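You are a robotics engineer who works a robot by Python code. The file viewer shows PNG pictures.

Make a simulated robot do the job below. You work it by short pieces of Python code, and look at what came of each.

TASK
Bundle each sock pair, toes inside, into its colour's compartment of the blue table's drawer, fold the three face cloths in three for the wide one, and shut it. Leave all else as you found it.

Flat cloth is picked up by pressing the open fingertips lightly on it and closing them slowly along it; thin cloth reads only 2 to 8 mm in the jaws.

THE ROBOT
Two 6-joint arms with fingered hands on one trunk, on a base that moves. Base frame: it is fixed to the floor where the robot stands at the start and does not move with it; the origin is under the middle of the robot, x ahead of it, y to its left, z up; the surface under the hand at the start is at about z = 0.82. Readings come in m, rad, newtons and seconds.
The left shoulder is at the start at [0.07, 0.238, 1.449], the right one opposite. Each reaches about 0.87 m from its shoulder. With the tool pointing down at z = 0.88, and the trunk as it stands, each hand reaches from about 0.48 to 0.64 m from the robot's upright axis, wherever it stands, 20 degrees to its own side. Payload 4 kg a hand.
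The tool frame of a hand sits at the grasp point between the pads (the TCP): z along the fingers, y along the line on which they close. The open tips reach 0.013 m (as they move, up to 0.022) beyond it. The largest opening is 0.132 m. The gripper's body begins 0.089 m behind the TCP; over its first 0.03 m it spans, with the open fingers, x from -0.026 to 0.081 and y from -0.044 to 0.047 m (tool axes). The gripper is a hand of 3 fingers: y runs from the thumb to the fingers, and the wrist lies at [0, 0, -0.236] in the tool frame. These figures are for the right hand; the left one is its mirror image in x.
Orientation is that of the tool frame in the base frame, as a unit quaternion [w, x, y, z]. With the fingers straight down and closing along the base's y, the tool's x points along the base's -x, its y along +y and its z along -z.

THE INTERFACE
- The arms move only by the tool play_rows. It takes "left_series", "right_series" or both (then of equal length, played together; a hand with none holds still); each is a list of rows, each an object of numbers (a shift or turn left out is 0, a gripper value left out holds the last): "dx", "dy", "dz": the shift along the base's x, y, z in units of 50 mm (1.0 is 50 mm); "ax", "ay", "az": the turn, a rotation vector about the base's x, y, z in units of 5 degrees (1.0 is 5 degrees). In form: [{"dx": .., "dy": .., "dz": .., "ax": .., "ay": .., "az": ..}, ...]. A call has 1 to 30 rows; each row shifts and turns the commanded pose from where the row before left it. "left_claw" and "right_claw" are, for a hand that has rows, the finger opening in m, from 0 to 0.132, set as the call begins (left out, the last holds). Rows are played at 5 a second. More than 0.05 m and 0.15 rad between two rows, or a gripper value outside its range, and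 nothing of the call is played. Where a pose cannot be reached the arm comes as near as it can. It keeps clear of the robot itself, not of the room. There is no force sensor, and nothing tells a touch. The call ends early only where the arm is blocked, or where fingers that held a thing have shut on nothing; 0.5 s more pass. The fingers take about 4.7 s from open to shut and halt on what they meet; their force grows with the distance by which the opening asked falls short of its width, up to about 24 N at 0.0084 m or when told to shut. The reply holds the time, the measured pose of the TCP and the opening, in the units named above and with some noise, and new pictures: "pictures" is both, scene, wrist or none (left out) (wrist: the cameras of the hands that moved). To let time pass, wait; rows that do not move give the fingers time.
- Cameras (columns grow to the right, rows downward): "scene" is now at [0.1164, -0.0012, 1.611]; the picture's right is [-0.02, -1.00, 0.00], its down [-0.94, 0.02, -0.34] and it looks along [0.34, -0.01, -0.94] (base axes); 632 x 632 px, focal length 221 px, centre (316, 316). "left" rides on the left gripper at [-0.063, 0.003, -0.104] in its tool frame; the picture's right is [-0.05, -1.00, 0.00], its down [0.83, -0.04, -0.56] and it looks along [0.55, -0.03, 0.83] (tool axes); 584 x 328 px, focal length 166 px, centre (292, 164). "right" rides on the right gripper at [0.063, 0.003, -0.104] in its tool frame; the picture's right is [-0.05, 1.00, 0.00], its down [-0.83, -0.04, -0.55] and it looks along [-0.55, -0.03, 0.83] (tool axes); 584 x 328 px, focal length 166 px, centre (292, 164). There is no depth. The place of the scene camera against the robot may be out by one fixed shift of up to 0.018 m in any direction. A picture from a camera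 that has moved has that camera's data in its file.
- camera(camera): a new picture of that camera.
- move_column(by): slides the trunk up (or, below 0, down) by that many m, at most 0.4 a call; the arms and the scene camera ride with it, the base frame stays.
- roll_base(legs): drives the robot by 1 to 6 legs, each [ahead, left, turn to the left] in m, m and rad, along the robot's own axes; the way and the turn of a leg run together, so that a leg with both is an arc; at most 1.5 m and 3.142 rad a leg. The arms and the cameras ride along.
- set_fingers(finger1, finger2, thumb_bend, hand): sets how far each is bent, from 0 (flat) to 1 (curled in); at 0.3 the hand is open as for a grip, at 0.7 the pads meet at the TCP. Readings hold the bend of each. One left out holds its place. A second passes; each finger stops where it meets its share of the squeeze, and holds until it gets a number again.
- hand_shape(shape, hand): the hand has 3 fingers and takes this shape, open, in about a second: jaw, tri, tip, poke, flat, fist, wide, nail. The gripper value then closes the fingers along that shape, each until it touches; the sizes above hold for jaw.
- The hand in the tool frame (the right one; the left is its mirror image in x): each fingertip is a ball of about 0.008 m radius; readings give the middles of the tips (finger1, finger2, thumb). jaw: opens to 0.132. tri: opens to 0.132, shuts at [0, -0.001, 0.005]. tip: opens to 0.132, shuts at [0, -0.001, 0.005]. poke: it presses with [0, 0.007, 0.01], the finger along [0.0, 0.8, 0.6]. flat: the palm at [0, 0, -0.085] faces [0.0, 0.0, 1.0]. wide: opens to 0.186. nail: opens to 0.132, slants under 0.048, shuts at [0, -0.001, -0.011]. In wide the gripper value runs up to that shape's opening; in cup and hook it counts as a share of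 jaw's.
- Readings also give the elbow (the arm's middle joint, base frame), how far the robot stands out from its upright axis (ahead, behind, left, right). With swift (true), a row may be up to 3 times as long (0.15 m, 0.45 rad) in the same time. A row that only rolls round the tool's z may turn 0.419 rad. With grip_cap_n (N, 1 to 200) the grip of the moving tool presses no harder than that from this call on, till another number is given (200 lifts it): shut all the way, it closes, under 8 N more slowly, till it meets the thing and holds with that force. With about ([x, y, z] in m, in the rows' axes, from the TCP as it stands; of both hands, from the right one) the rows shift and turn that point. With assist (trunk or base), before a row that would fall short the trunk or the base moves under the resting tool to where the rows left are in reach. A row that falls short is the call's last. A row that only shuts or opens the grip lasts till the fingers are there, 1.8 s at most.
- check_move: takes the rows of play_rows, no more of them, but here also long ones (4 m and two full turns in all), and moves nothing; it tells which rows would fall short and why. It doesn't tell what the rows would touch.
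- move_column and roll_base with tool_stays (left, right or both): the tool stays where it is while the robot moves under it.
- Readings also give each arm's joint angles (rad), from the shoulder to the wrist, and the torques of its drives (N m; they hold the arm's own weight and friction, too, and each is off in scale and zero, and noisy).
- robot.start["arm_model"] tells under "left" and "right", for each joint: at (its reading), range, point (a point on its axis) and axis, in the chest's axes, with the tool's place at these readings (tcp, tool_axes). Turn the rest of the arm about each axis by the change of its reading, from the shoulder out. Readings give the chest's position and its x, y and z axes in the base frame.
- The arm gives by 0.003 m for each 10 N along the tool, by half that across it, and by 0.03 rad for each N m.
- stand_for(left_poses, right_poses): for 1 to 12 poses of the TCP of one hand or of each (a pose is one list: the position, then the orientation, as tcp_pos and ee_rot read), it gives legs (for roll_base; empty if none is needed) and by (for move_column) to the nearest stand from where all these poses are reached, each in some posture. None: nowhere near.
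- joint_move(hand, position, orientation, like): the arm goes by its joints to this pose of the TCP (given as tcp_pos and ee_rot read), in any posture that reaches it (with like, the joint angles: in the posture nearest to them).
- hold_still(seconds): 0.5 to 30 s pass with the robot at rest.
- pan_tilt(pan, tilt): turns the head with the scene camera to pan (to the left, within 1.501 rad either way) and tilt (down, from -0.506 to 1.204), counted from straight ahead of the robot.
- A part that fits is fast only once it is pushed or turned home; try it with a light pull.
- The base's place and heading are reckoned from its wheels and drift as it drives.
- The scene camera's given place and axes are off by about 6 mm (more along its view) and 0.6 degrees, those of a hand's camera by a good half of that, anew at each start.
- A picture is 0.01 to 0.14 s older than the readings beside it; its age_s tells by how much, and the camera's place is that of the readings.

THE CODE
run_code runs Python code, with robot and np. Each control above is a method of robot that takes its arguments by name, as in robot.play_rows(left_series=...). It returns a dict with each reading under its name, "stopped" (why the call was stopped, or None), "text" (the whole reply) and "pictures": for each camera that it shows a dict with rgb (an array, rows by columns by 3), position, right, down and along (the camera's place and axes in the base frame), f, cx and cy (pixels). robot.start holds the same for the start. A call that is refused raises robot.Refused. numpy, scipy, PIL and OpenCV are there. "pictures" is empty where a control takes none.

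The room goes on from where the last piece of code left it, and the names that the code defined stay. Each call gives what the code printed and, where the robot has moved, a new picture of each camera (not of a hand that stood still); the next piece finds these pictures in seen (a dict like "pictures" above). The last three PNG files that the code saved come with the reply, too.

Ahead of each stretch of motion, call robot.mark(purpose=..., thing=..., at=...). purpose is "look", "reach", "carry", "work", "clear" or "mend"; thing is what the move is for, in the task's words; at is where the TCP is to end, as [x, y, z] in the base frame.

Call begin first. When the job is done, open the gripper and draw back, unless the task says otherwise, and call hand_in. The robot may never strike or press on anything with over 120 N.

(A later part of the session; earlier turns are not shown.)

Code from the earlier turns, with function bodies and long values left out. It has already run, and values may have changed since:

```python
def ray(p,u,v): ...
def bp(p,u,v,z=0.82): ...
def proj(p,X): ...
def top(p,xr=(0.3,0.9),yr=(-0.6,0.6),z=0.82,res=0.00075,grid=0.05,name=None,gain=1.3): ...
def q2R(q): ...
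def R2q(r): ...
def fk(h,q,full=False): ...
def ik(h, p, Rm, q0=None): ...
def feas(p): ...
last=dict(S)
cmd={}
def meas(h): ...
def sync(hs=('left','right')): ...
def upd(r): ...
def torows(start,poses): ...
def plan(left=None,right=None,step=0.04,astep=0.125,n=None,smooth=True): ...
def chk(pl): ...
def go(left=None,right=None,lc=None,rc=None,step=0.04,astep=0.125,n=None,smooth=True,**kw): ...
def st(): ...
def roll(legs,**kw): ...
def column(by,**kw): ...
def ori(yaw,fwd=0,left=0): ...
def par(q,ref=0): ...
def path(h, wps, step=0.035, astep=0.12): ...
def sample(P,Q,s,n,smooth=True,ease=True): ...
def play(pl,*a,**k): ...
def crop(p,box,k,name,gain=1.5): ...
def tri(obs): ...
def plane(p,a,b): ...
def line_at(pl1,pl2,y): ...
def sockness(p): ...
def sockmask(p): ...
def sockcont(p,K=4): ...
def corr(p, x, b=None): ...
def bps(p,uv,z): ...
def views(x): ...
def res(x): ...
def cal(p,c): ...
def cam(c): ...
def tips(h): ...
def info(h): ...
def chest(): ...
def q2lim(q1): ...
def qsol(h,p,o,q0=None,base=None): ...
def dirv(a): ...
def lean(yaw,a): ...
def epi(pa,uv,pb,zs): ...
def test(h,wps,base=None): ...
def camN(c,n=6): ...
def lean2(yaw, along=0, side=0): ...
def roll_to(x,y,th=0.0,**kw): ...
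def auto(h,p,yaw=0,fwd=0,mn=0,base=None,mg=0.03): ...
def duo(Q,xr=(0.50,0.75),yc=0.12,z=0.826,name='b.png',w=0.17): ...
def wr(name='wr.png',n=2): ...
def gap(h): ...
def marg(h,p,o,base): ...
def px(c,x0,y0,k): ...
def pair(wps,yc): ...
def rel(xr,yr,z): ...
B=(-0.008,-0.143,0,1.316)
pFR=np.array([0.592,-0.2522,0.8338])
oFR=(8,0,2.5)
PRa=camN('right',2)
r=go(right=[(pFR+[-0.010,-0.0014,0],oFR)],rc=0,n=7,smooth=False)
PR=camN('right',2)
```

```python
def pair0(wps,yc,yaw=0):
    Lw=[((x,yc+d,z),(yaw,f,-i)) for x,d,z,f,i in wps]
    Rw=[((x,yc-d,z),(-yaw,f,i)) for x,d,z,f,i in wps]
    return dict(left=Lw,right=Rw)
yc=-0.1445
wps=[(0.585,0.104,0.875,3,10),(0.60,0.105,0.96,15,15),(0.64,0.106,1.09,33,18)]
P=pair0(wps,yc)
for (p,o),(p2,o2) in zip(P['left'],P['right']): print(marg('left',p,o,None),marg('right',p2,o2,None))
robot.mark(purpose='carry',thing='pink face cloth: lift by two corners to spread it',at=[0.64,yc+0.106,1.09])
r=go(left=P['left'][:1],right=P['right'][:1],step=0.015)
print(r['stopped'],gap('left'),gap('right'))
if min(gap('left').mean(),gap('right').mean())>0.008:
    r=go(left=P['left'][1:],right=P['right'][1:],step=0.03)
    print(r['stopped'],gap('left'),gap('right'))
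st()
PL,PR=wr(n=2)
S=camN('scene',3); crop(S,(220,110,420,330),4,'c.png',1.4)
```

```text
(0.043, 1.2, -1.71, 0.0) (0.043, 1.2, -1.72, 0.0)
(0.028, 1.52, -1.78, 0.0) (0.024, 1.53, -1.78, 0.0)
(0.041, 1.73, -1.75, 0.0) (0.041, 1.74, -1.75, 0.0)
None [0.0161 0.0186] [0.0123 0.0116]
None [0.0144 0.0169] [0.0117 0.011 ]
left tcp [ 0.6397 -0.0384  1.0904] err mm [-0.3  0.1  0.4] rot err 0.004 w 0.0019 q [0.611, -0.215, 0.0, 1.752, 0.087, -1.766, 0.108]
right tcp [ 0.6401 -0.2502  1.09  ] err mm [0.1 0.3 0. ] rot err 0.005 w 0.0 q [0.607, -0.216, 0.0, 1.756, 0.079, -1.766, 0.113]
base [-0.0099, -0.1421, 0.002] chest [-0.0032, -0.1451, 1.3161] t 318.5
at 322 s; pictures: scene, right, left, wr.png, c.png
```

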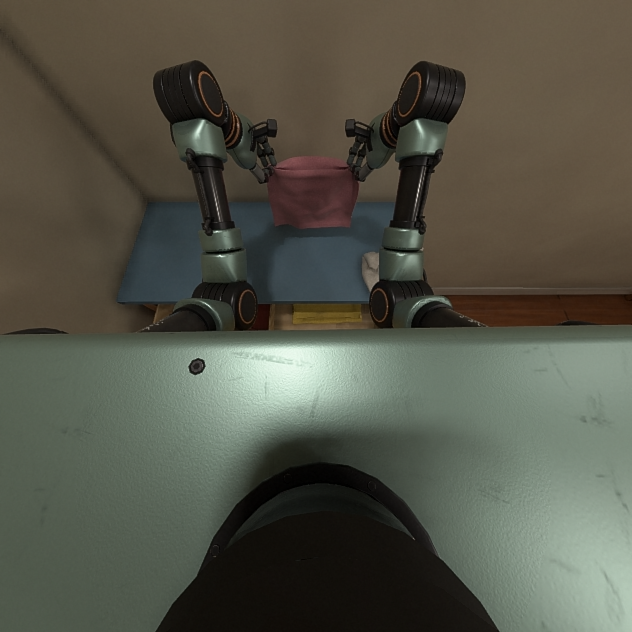

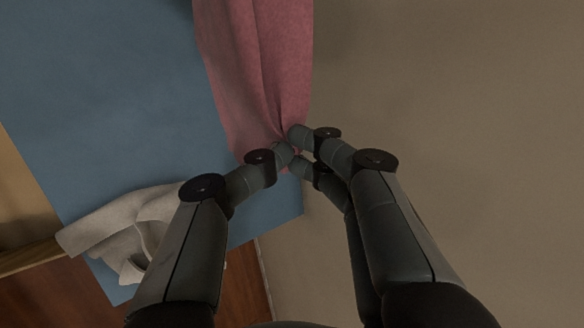

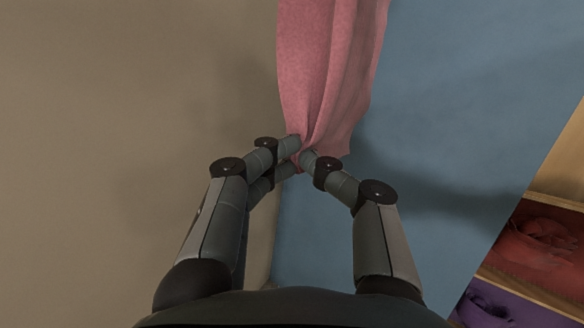

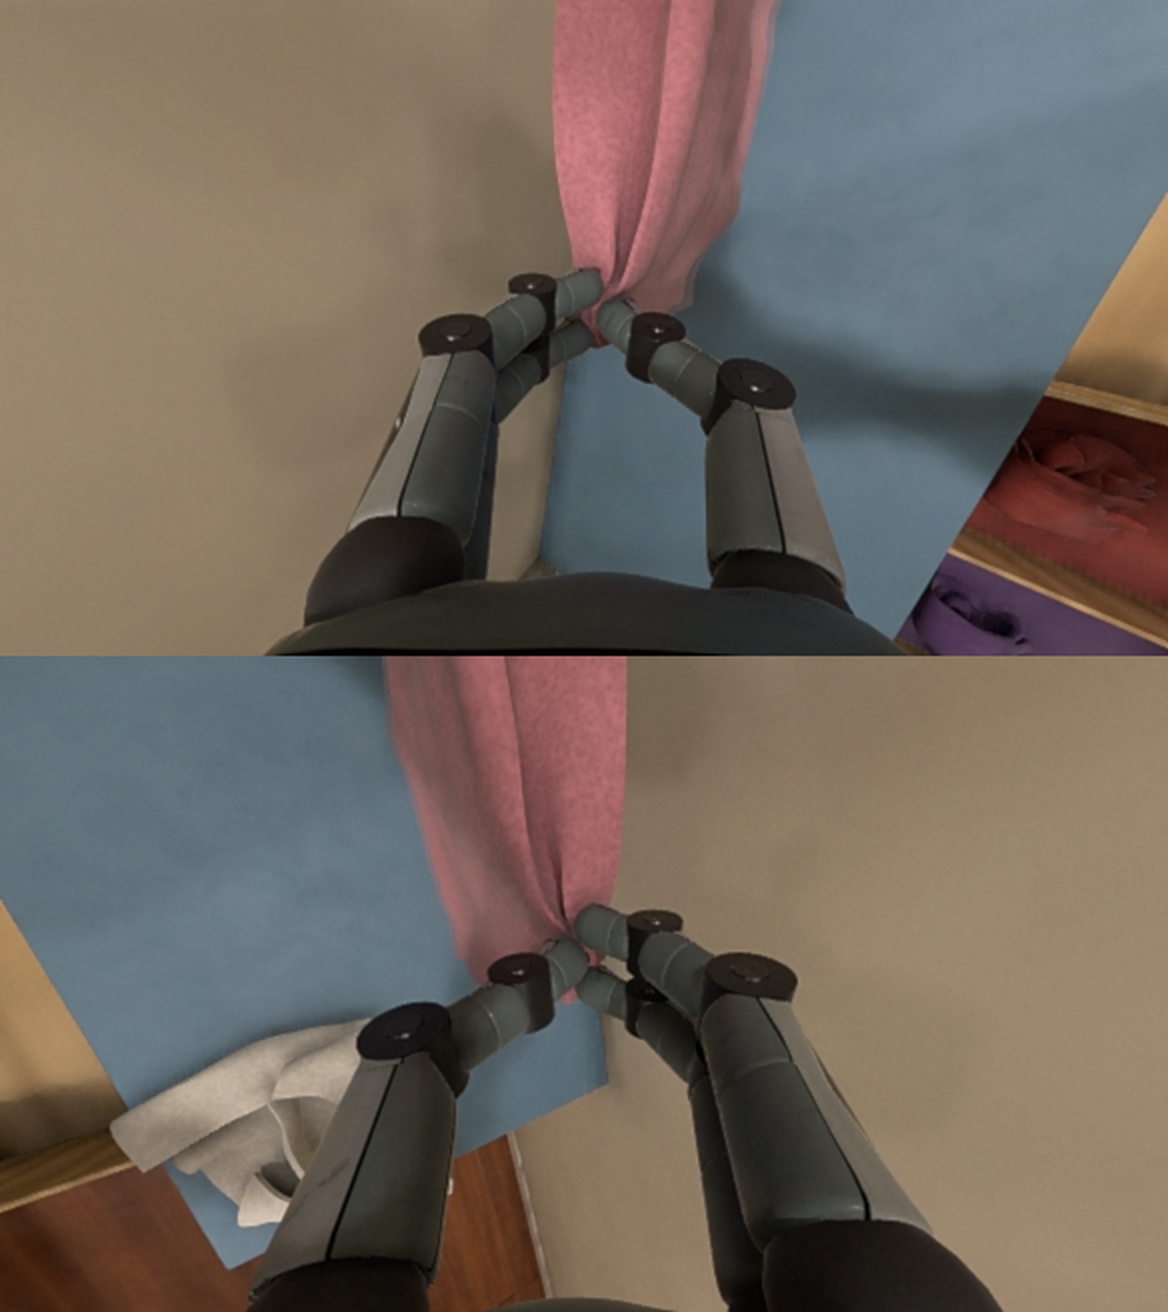

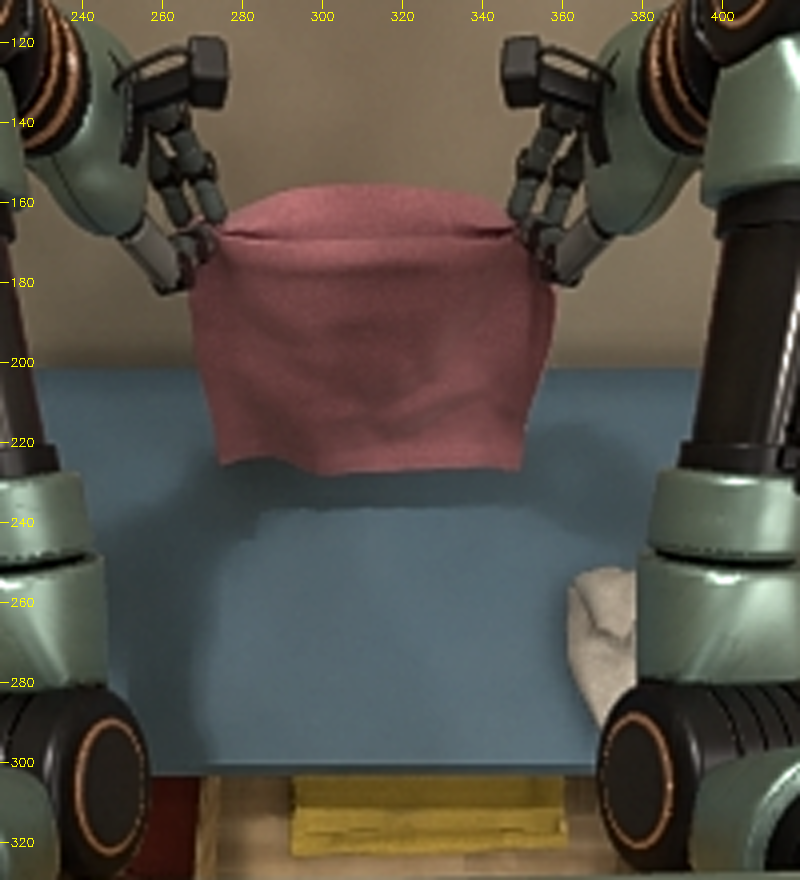

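```python
for x in [0.62,0.63,0.64]:
    out=[]
    for c in [(222,464),(320,473),(520,469)]:
        u,v=220+c[0]/4-.5,110+c[1]/4-.5
        a=bp(S,u,v,0.8); b_=bp(S,u,v,0.95); t=(x-a[0])/(b_[0]-a[0]); out.append(np.round(a+t*(b_-a),3))
    print(out)
robot.mark(purpose='carry',thing='pink face cloth: to the free part of the table',at=[0.75,0.0,1.09])
r=roll_to(0.10,-0.105,0.0)
print(r['stopped'],gap('left'),gap('right')); st()
S=camN('scene',3); crop(S,(220,110,420,330),4,'c.png',1.4)
b=last['robot x, y, heading']
yc=(cmd['left'][0][1]+cmd['right'][0][1])/2; print(yc)
for x,z,f in [(0.748,1.055,30),(0.72,1.03,26),(0.62,0.955,12),(0.515,0.895,0),(0.515,0.895,-8),(0.53,0.87,0),(0.566,0.852,0),(0.566,0.852,-10),(0.60,0.852,0)]:
    print(x,z,f,auto('left',(x,yc+0.106,z),0,f),auto('right',(x,yc-0.106,z),0,f))
```

```text
[array([ 0.62 , -0.025,  0.901]), array([ 0.62 , -0.103,  0.89 ]), array([ 0.62 , -0.268,  0.892])]
[array([ 0.63 , -0.023,  0.89 ]), array([ 0.63 , -0.103,  0.879]), array([ 0.63 , -0.27 ,  0.881])]
[array([ 0.64, -0.02,  0.88]), array([ 0.64 , -0.102,  0.868]), array([ 0.64 , -0.273,  0.87 ])]
None [0.0144 0.0169] [0.0117 0.011 ]
left tcp [ 0.7494 -0.0021  1.0901] err mm [0. 0. 0.] rot err 0.0 w 0.0019 q [0.611, -0.213, 0.0, 1.752, 0.089, -1.766, 0.108]
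right tcp [ 0.7492 -0.2144  1.0895] err mm [0. 0. 0.] rot err 0.0 w 0.0 q [0.607, -0.216, 0.0, 1.756, 0.077, -1.766, 0.113]
base [0.0998, -0.1081, 0.002] chest [0.1066, -0.1078, 1.3161] t 323.7
-0.10825
0.748 1.055 30 (array([ 0.748 , -0.0023,  1.055 ]), (0, 30, np.float64(-17.0))) (array([ 0.748 , -0.2142,  1.055 ]), (0, 30, np.float64(17.0)))
0.72 1.03 26 (array([ 0.72  , -0.0023,  1.03  ]), (0, 26, np.float64(-20.0))) (array([ 0.72  , -0.2142,  1.03  ]), (0, 26, np.float64(19.0)))
0.62 0.955 12 (array([ 0.62  , -0.0023,  0.955 ]), (0, 12, np.float64(-26.0))) (array([ 0.62  , -0.2142,  0.955 ]), (0, 12, np.float64(25.0)))
0.515 0.895 0 (array([ 0.515 , -0.0023,  0.895 ]), (0, 0, np.float64(-27.0))) (array([ 0.515 , -0.2142,  0.895 ]), (0, 0, np.float64(26.0)))
0.515 0.895 -8 (array([ 0.515 , -0.0023,  0.895 ]), (0, -8, np.float64(-23.0))) (array([ 0.515 , -0.2142,  0.895 ]), (0, -8, np.float64(23.0)))
0.53 0.87 0 (array([ 0.53  , -0.0023,  0.87  ]), (0, 0, np.float64(-26.0))) (array([ 0.53  , -0.2142,  0.87  ]), (0, 0, np.float64(25.0)))
0.566 0.852 0 (array([ 0.566 , -0.0023,  0.852 ]), (0, 0, np.float64(-24.0))) (array([ 0.566 , -0.2142,  0.852 ]), (0, 0, np.float64(23.0)))
0.566 0.852 -10 (array([ 0.566 , -0.0023,  0.852 ]), (0, -10, np.float64(-22.0))) (array([ 0.566 , -0.2142,  0.852 ]), (0, -10, np.float64(22.0)))
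0.6 0.852 0 (array([ 0.6   , -0.0023,  0.852 ]), (0, 0, np.float64(-22.0))) (array([ 0.6   , -0.2142,  0.852 ]), (0, 0, np.float64(22.0)))
at 326 s; pictures: scene, right, left, c.png
```

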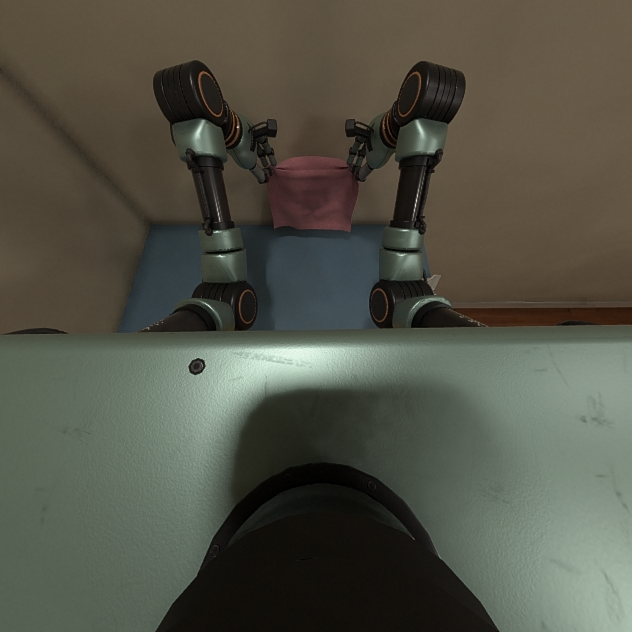

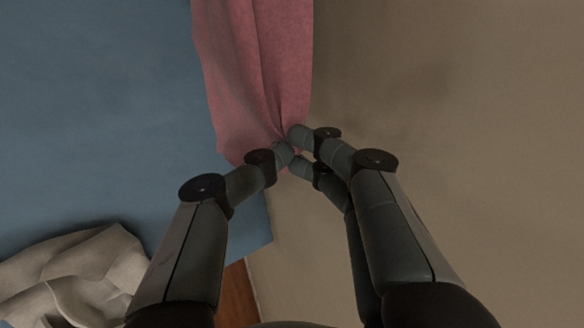

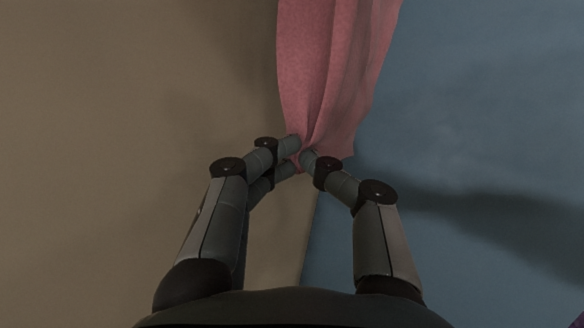

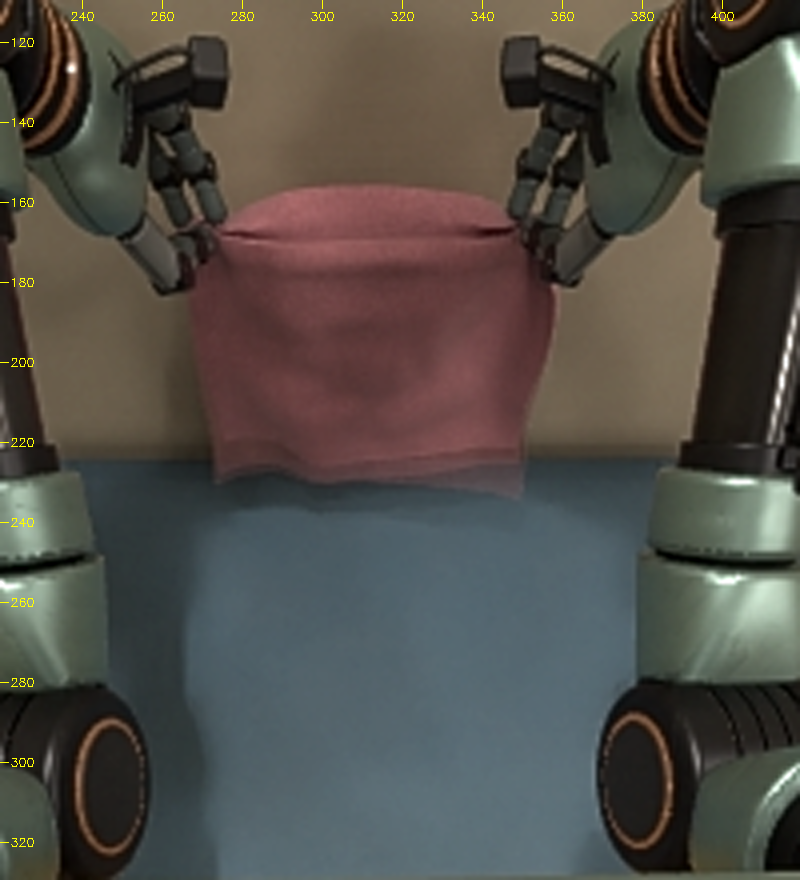

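```python
robot.mark(purpose='work',thing='pink face cloth: lay it out flat',at=[0.52,yc+0.106,0.89])
wps=[(0.748,0.106,1.04,29,18),(0.72,0.106,1.013,24,20),(0.62,0.106,0.937,10,25),(0.52,0.106,0.888,-6,25)]
r=go(**pair0(wps,yc),step=0.022)
print(r['stopped'],gap('left'),gap('right')); st()
PL,PR=wr(n=2)
S=camN('scene',4); top(S,(0.42,0.80),(-0.34,0.12),0.825,0.0005,0.05,'top.png',1.3)
```

```text
CHECK: left hand would fall short: row 15, 16 (row 15: joint 5 at its end (1 is at the shoulder); short by 0.016 m and 0.052 rad; the last pose is in reach with the trunk moved by 0.05 m; with assist the robot looks for a place from which the rows are in reach) | right hand would fall short: row 15 (row 15: joint 5 at its end (1 is at the shoulder); short by 0.011 m and 0.035 rad; the last pose is in reach with the trunk moved by 0.05 m; with assist the robot looks for a place from which the rows are in reach)
Traceback (most recent call last):
  File "code130", line 3, in <module>
    r=go(**pair0(wps,yc),step=0.022)
  File "code7", line 82, in go
    return play(plan(left,right,step,astep,n,smooth),lc,rc,**kw)
  File "code9", line 36, in play
    r=_play(pl,*a,**k)
  File "code7", line 68, in play
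    if check and not chk(pl): raise RuntimeError('not in reach')
                              ^^^^^^^^^^^^^^^^^^^^^^^^^^^^^^^^^^
RuntimeError: not in reach
at 327 s; pictures: scene
```

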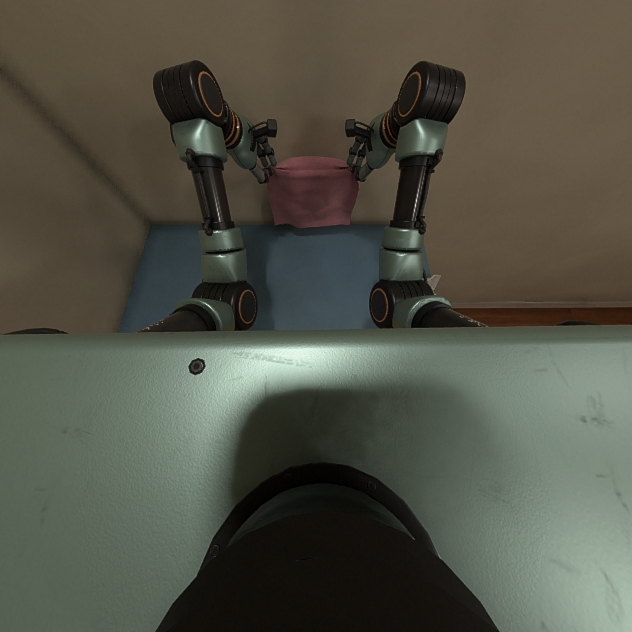

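```python
wps=[(0.748,0.106,1.04,29,18),(0.72,0.106,1.013,24,20),(0.62,0.106,0.937,12,26),(0.52,0.106,0.888,4,28)]
P=pair0(wps,yc)
for (p,o),(p2,o2) in zip(P['left'],P['right']): print(marg('left',p,o,None),marg('right',p2,o2,None))
r=go(**P,step=0.022)
print(r['stopped'],gap('left'),gap('right')); st()
PL,PR=wr(n=2)
S=camN('scene',4); top(S,(0.42,0.80),(-0.34,0.12),0.825,0.0005,0.05,'top.png',1.3)
```

```text
(0.04, 1.66, -1.7, 0.0) (0.05, 1.66, -1.7, 0.0)
(0.051, 1.69, -1.75, 0.0) (0.051, 1.69, -1.75, 0.0)
(0.05, 1.83, -1.84, 0.0) (0.06, 1.83, -1.84, 0.0)
(0.058, 1.98, -1.88, 0.0) (0.068, 1.98, -1.88, 0.0)
None [0.0129 0.0169] [0.0125 0.0107]
left tcp [ 0.5189 -0.002   0.8885] err mm [-1.1  0.3  0.5] rot err 0.004 w 0.0019 q [-0.003, -0.093, 0.0, 1.991, 0.419, -1.885, 0.147]
right tcp [ 0.5185 -0.2145  0.8887] err mm [-1.5 -0.3  0.7] rot err 0.003 w 0.0 q [-0.005, -0.096, 0.0, 1.995, 0.412, -1.888, 0.145]
base [0.0998, -0.1082, 0.002] chest [0.1038, -0.108, 1.3162] t 332.0
at 334 s; pictures: scene, right, left, wr.png, top.png
```

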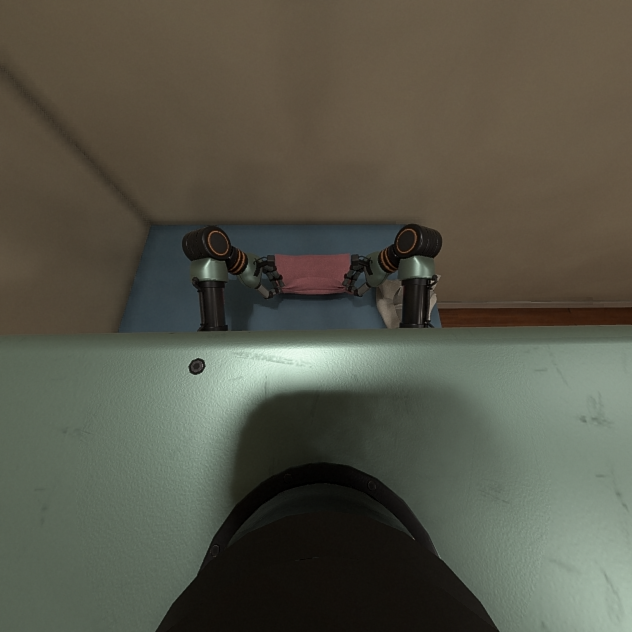

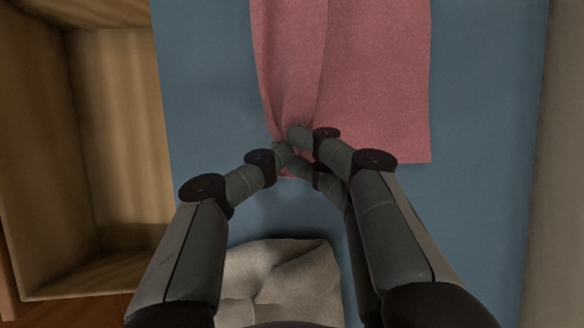

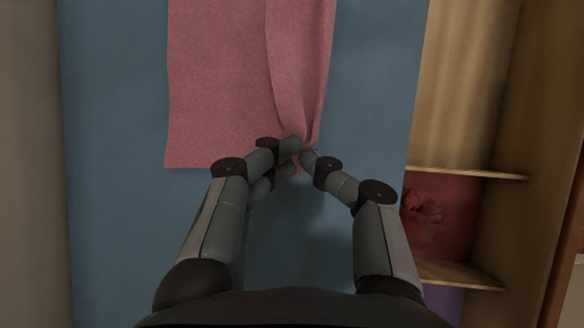

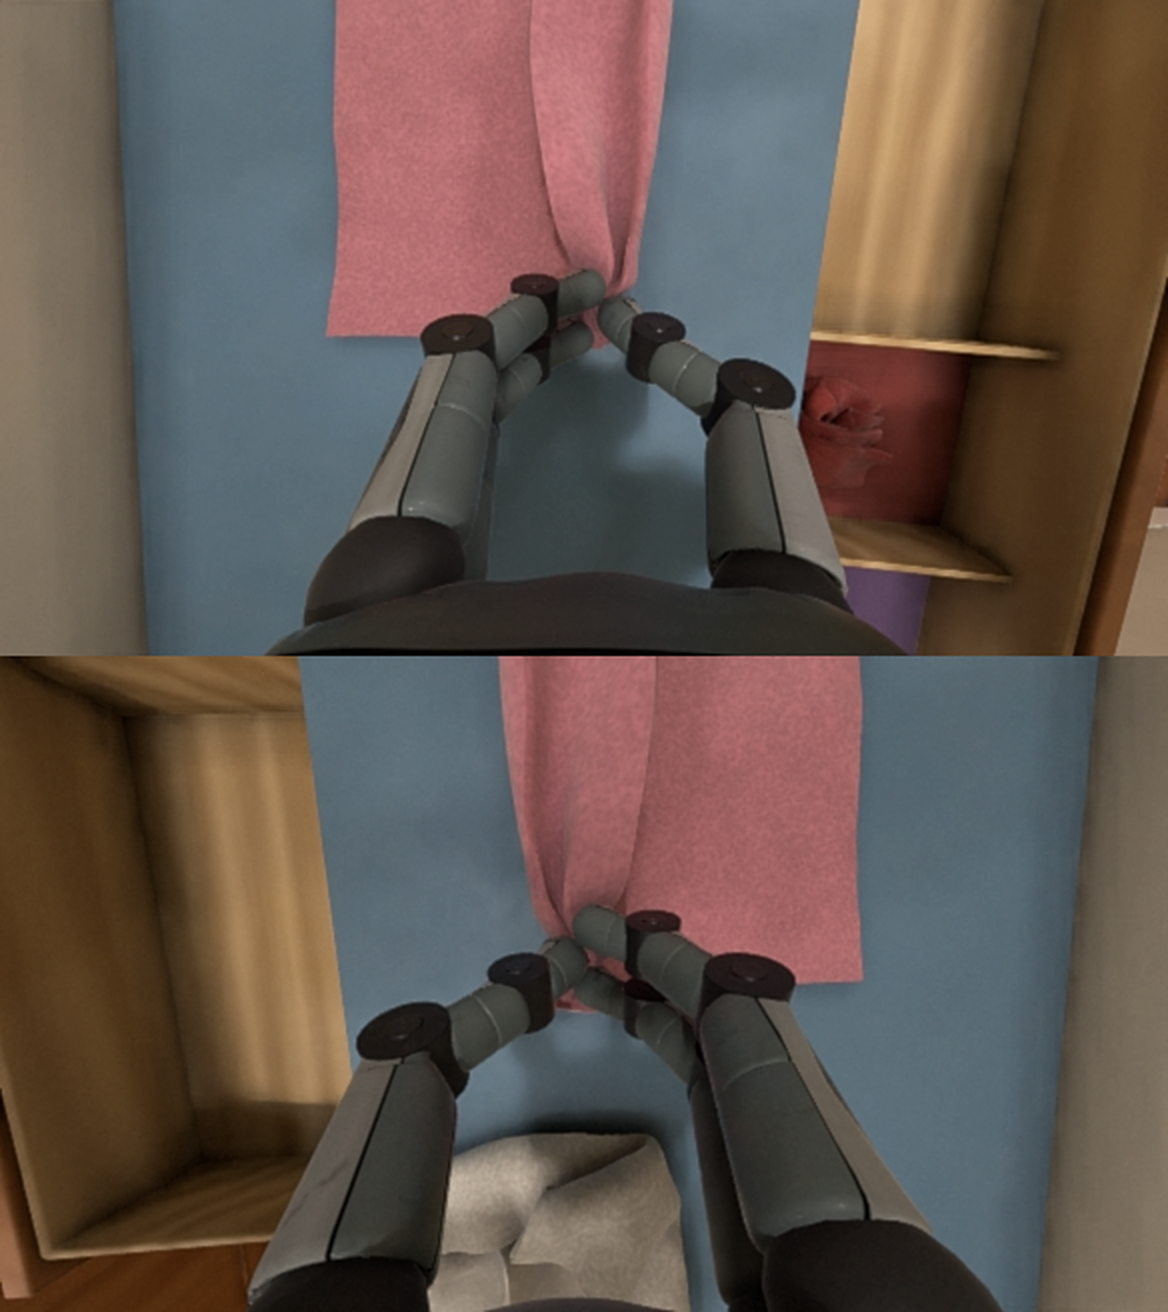

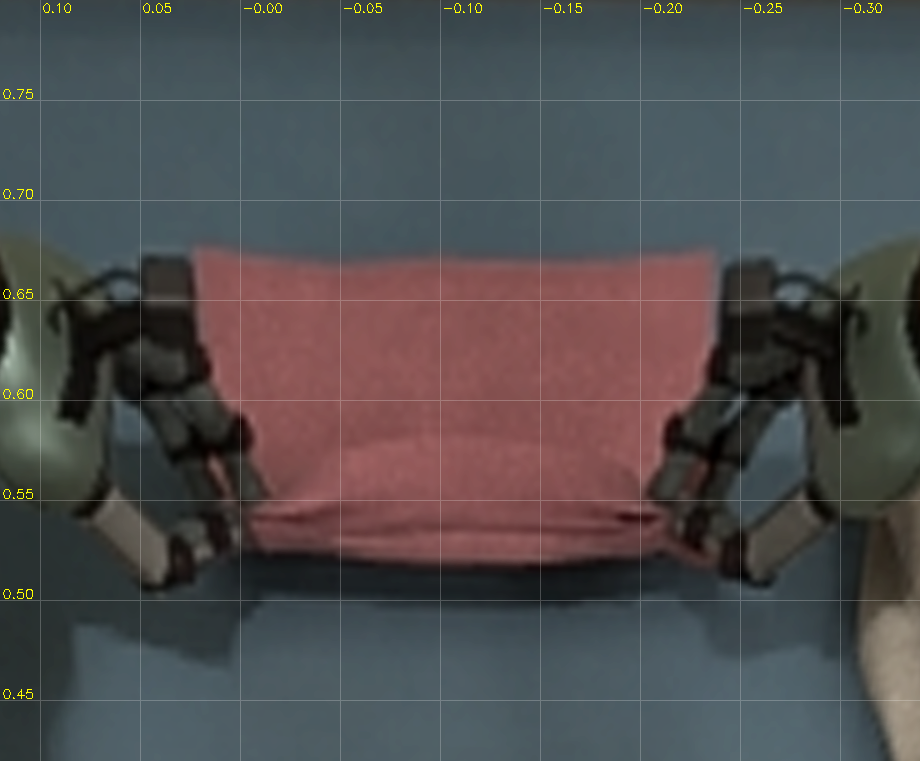

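```python
print('FL',np.round(bp(PL,328/2-.5,336/2-.5,0.825),4),'FR',np.round(bp(PR,862/2-.5,(980-656)/2-.5,0.825),4))
print('far mid L',np.round(bp(PL,335/2-.5,20/2-.5,0.825),4),'R',np.round(bp(PR,860/2-.5,(680-656)/2-.5,0.825),4))
print('lip',tri([(PL,531/2-.5,2),(S,*proj(S,np.array([0.582,-0.095,0.825])))]))
for h in ['left','right']: print(np.round(tips(h),4))
for x,z,f in [(0.522,0.865,4),(0.532,0.85,4),(0.532,0.85,-2),(0.56,0.85,0),(0.59,0.85,0)]:
    print(x,z,f,auto('left',(x,yc+0.106,z),0,f),marg('left',(x,yc+0.106,z),(0,f,-25),None))
```

```text
FL [0.6771 0.0232 0.825 ] FR [ 0.6759 -0.2341  0.825 ]
far mid L [ 0.6718 -0.1512  0.825 ] R [ 0.6716 -0.0778  0.825 ]
lip (array([ 0.5446, -0.0992,  0.9037]), [[0.5, 0.5], [0.8, -2.6]])
[[ 0.5211 -0.0148  0.8904]
 [ 0.5255  0.0061  0.8793]
 [ 0.5083 -0.0033  0.8856]]
[[ 0.5243 -0.2015  0.8897]
 [ 0.5228 -0.2239  0.8805]
 [ 0.5119 -0.2129  0.8855]]
0.522 0.865 4 (array([ 0.522 , -0.0023,  0.865 ]), (0, 4, np.float64(-26.0))) (0.018, 1.92, -1.84, 0.0)
0.532 0.85 4 (array([ 0.532 , -0.0023,  0.85  ]), (0, 4, np.float64(-25.0))) (0.038, 1.85, -1.79, 0.0)
0.532 0.85 -2 (array([ 0.532 , -0.0023,  0.85  ]), (0, -2, np.float64(-25.0))) (0.048, 1.77, -1.88, 0.0)
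0.56 0.85 0 (array([ 0.56  , -0.0023,  0.85  ]), (0, 0, np.float64(-24.0))) (0.059, 1.7, -1.83, 0.0)
0.59 0.85 0 (array([ 0.59  , -0.0023,  0.85  ]), (0, 0, np.float64(-23.0))) (0.07, 1.58, -1.8, 0.0)
at 334 s; pictures: none, as the robot has not moved
```

```python
robot.mark(purpose='work',thing='pink face cloth: fold the first third',at=[0.53,yc+0.106,0.851])
r=go(**pair0([(0.520,0.106,0.868,4,27),(0.529,0.106,0.851,3,26)],yc),step=0.012)
print(r['stopped'],gap('left'),gap('right')); st()
PL,PR=wr(n=2)
S=camN('scene',4); top(S,(0.42,0.80),(-0.34,0.12),0.83,0.0005,0.05,'top.png',1.3)
def two(z=0.83,xr=(0.46,0.70),yc=None,name='b.png'):
    from PIL import Image
    top(PL,xr,(yc-0.01,yc+0.16),z,0.0003,0.02,'_l.png',1.4); top(PR,xr,(yc-0.16,yc+0.01),z,0.0003,0.02,'_r.png',1.4)
    a=Image.open('_l.png').convert('RGB'); b=Image.open('_r.png').convert('RGB')
    import os; os.remove('_l.png'); os.remove('_r.png')
    Image.fromarray(np.hstack([np.array(a),np.array(b)])).save(name)
two(0.83,(0.46,0.70),yc)
```

```text
None [0.0142 0.0169] [0.0118 0.0107]
left tcp [ 0.5283 -0.002   0.8517] err mm [-0.7  0.3  0.7] rot err 0.002 w 0.0019 q [0.009, -0.108, 0.0, 1.869, 0.358, -1.806, 0.096]
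right tcp [ 0.5282 -0.2144  0.8519] err mm [-0.8 -0.2  0.9] rot err 0.005 w 0.0 q [0.005, -0.108, 0.0, 1.873, 0.356, -1.803, 0.094]
base [0.0998, -0.1082, 0.002] chest [0.104, -0.108, 1.3162] t 335.5
at 336 s; pictures: scene, right, left, wr.png, top.png, b.png
```

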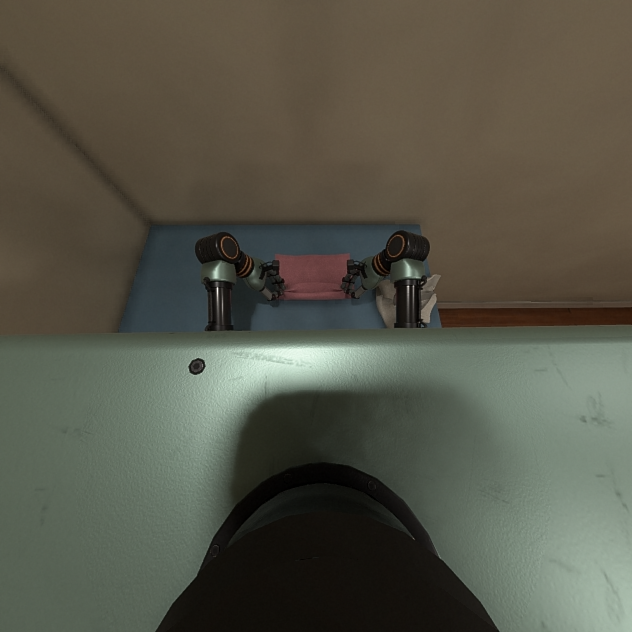

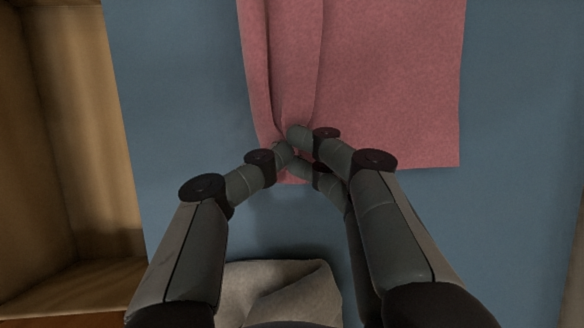

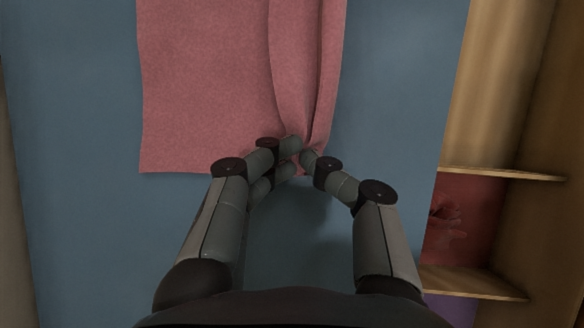

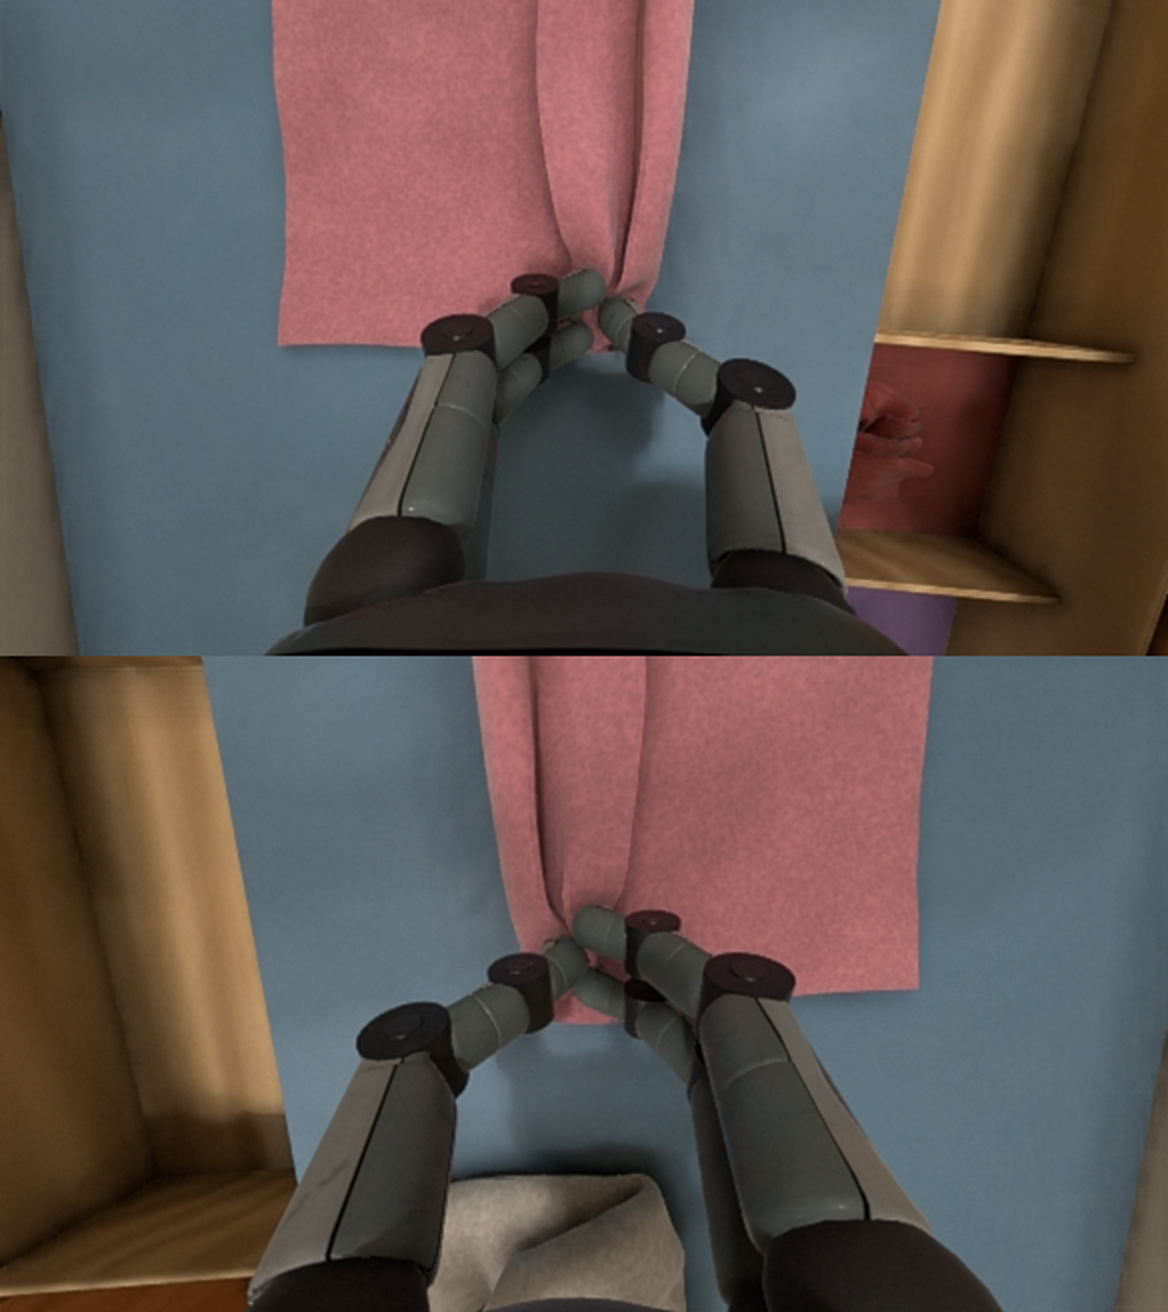

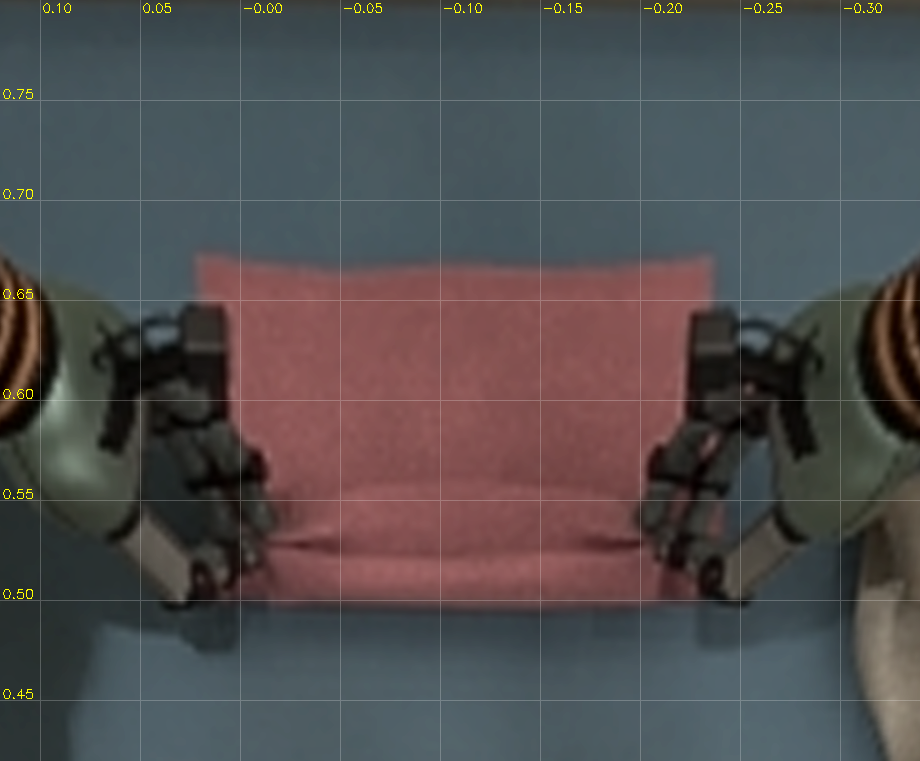

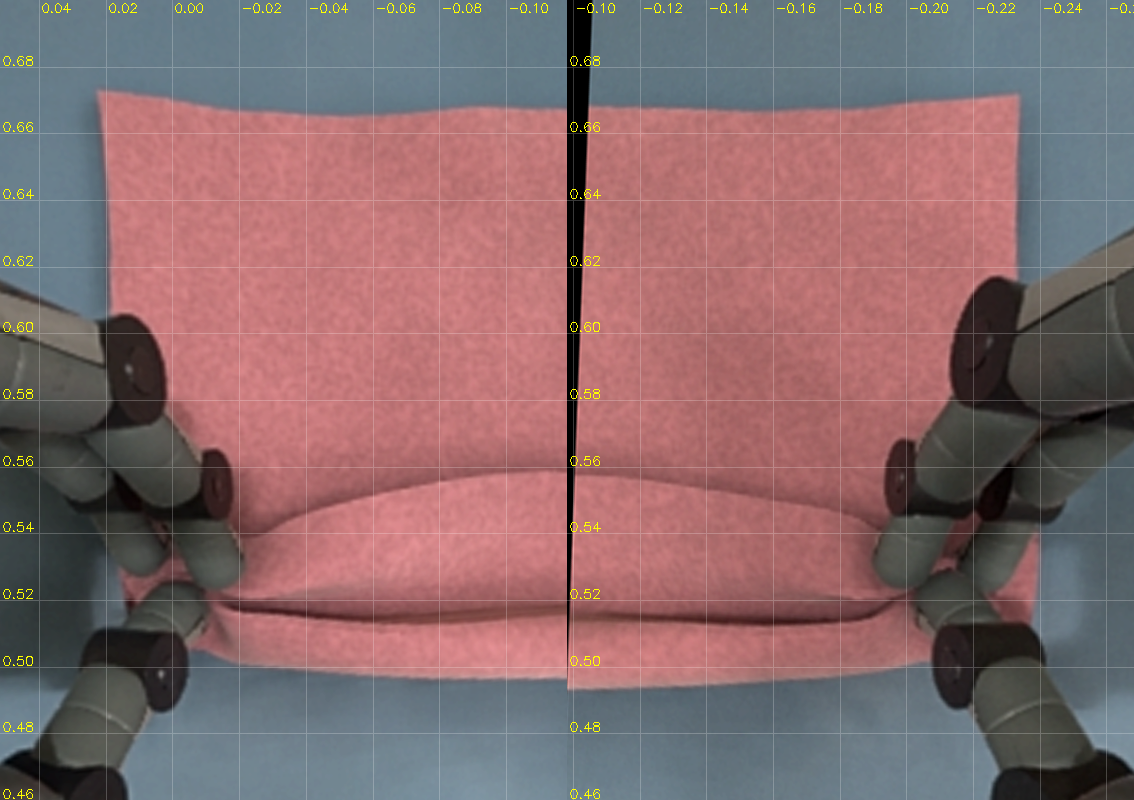

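```python
r=go(**pair0([(0.556,0.106,0.851,1,24)],yc),lc=0.04,rc=0.04,n=7,smooth=False)
print(r['stopped'],gap('left'),gap('right')); st()
PL,PR=camN('left',2),camN('right',2)
two(0.83,(0.46,0.70),yc)
S=camN('scene',4); top(S,(0.42,0.80),(-0.34,0.12),0.83,0.0005,0.05,'top.png',1.3)
```

```text
None [0.0571 0.0567] [0.0572 0.0571]
left tcp [ 0.5552 -0.0021  0.8517] err mm [-0.8  0.2  0.7] rot err 0.005 w 0.041 q [0.115, -0.122, 0.0, 1.756, 0.309, -1.833, 0.101]
right tcp [ 0.5557 -0.2148  0.8522] err mm [-0.3 -0.5  1.2] rot err 0.003 w 0.0407 q [0.117, -0.119, 0.0, 1.758, 0.312, -1.833, 0.098]
base [0.0998, -0.1082, 0.002] chest [0.1045, -0.108, 1.3162] t 337.6
at 338 s; pictures: scene, right, left, b.png, top.png
```

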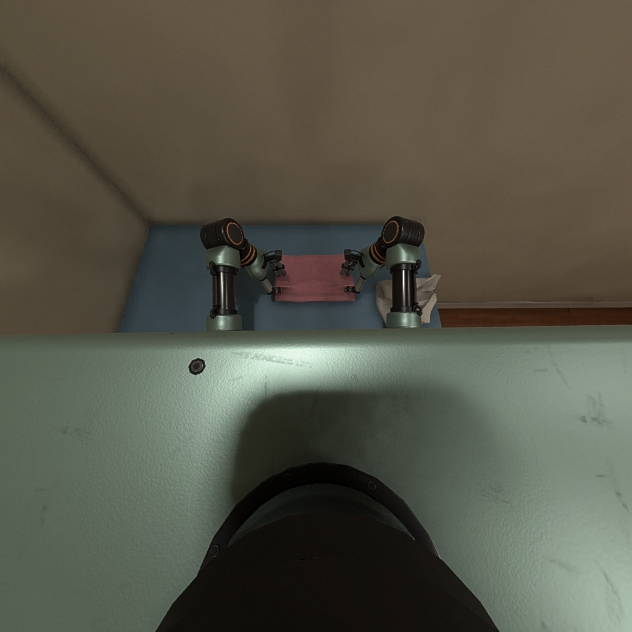

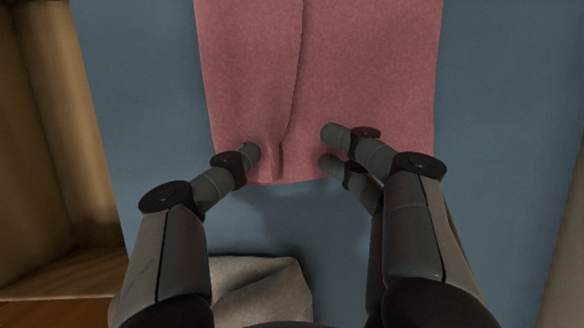

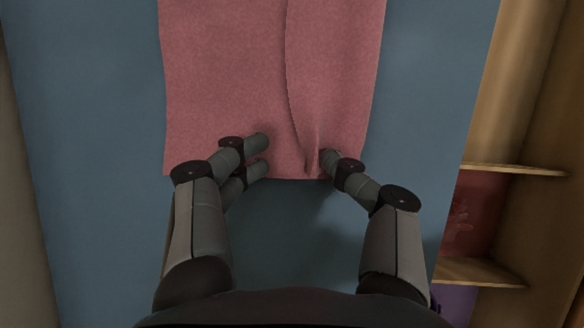

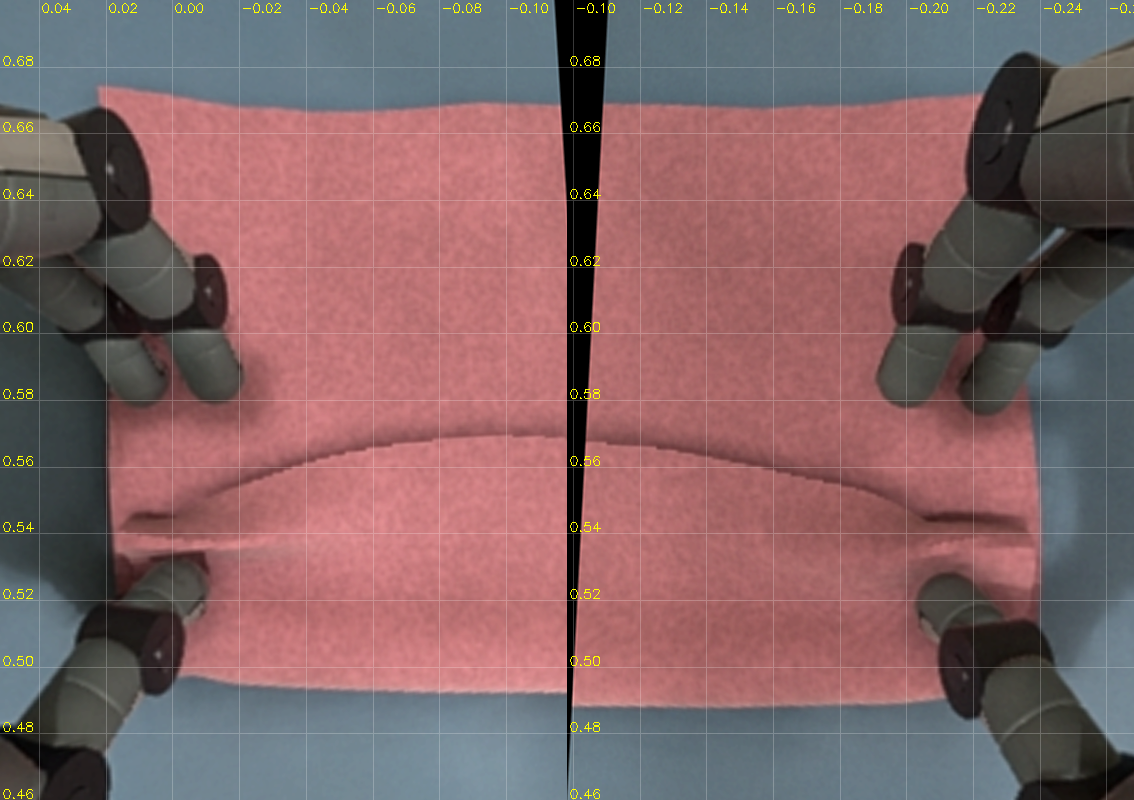

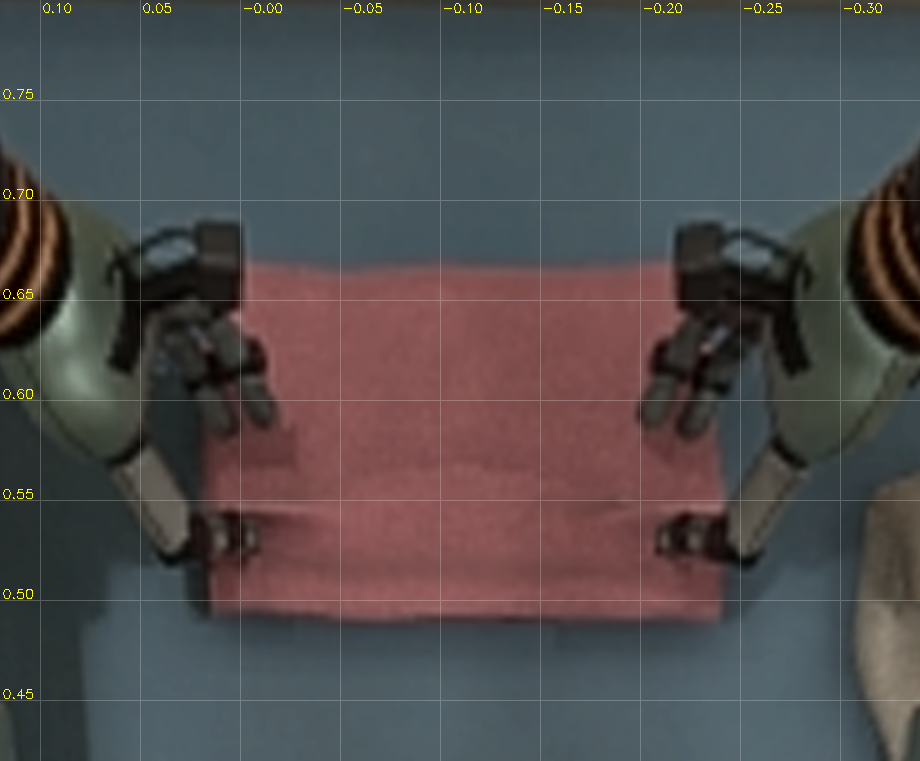

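```python
PL,PR=camN('left',6),camN('right',6)
crop(PL,(270,110,380,200),9,'a.png',1.6); crop(PR,(210,110,320,200),9,'b.png',1.6)
S=camN('scene',8); crop(S,(262,265,372,310),10,'c.png',1.8)
for h in ['left','right']: print(np.round(tips(h),4))
print(PL['position'],PR['position'])
```

```text
[[ 0.5836 -0.0143  0.8525]
 [ 0.5832  0.0074  0.8427]
 [ 0.5265 -0.004   0.8484]]
[[ 0.5837 -0.2014  0.8535]
 [ 0.5837 -0.2237  0.8437]
 [ 0.5266 -0.2137  0.8473]]
[ 0.5592 -0.0195  0.9778] [ 0.5551 -0.2004  0.9684]
at 338 s; pictures: a.png, b.png, c.png
```

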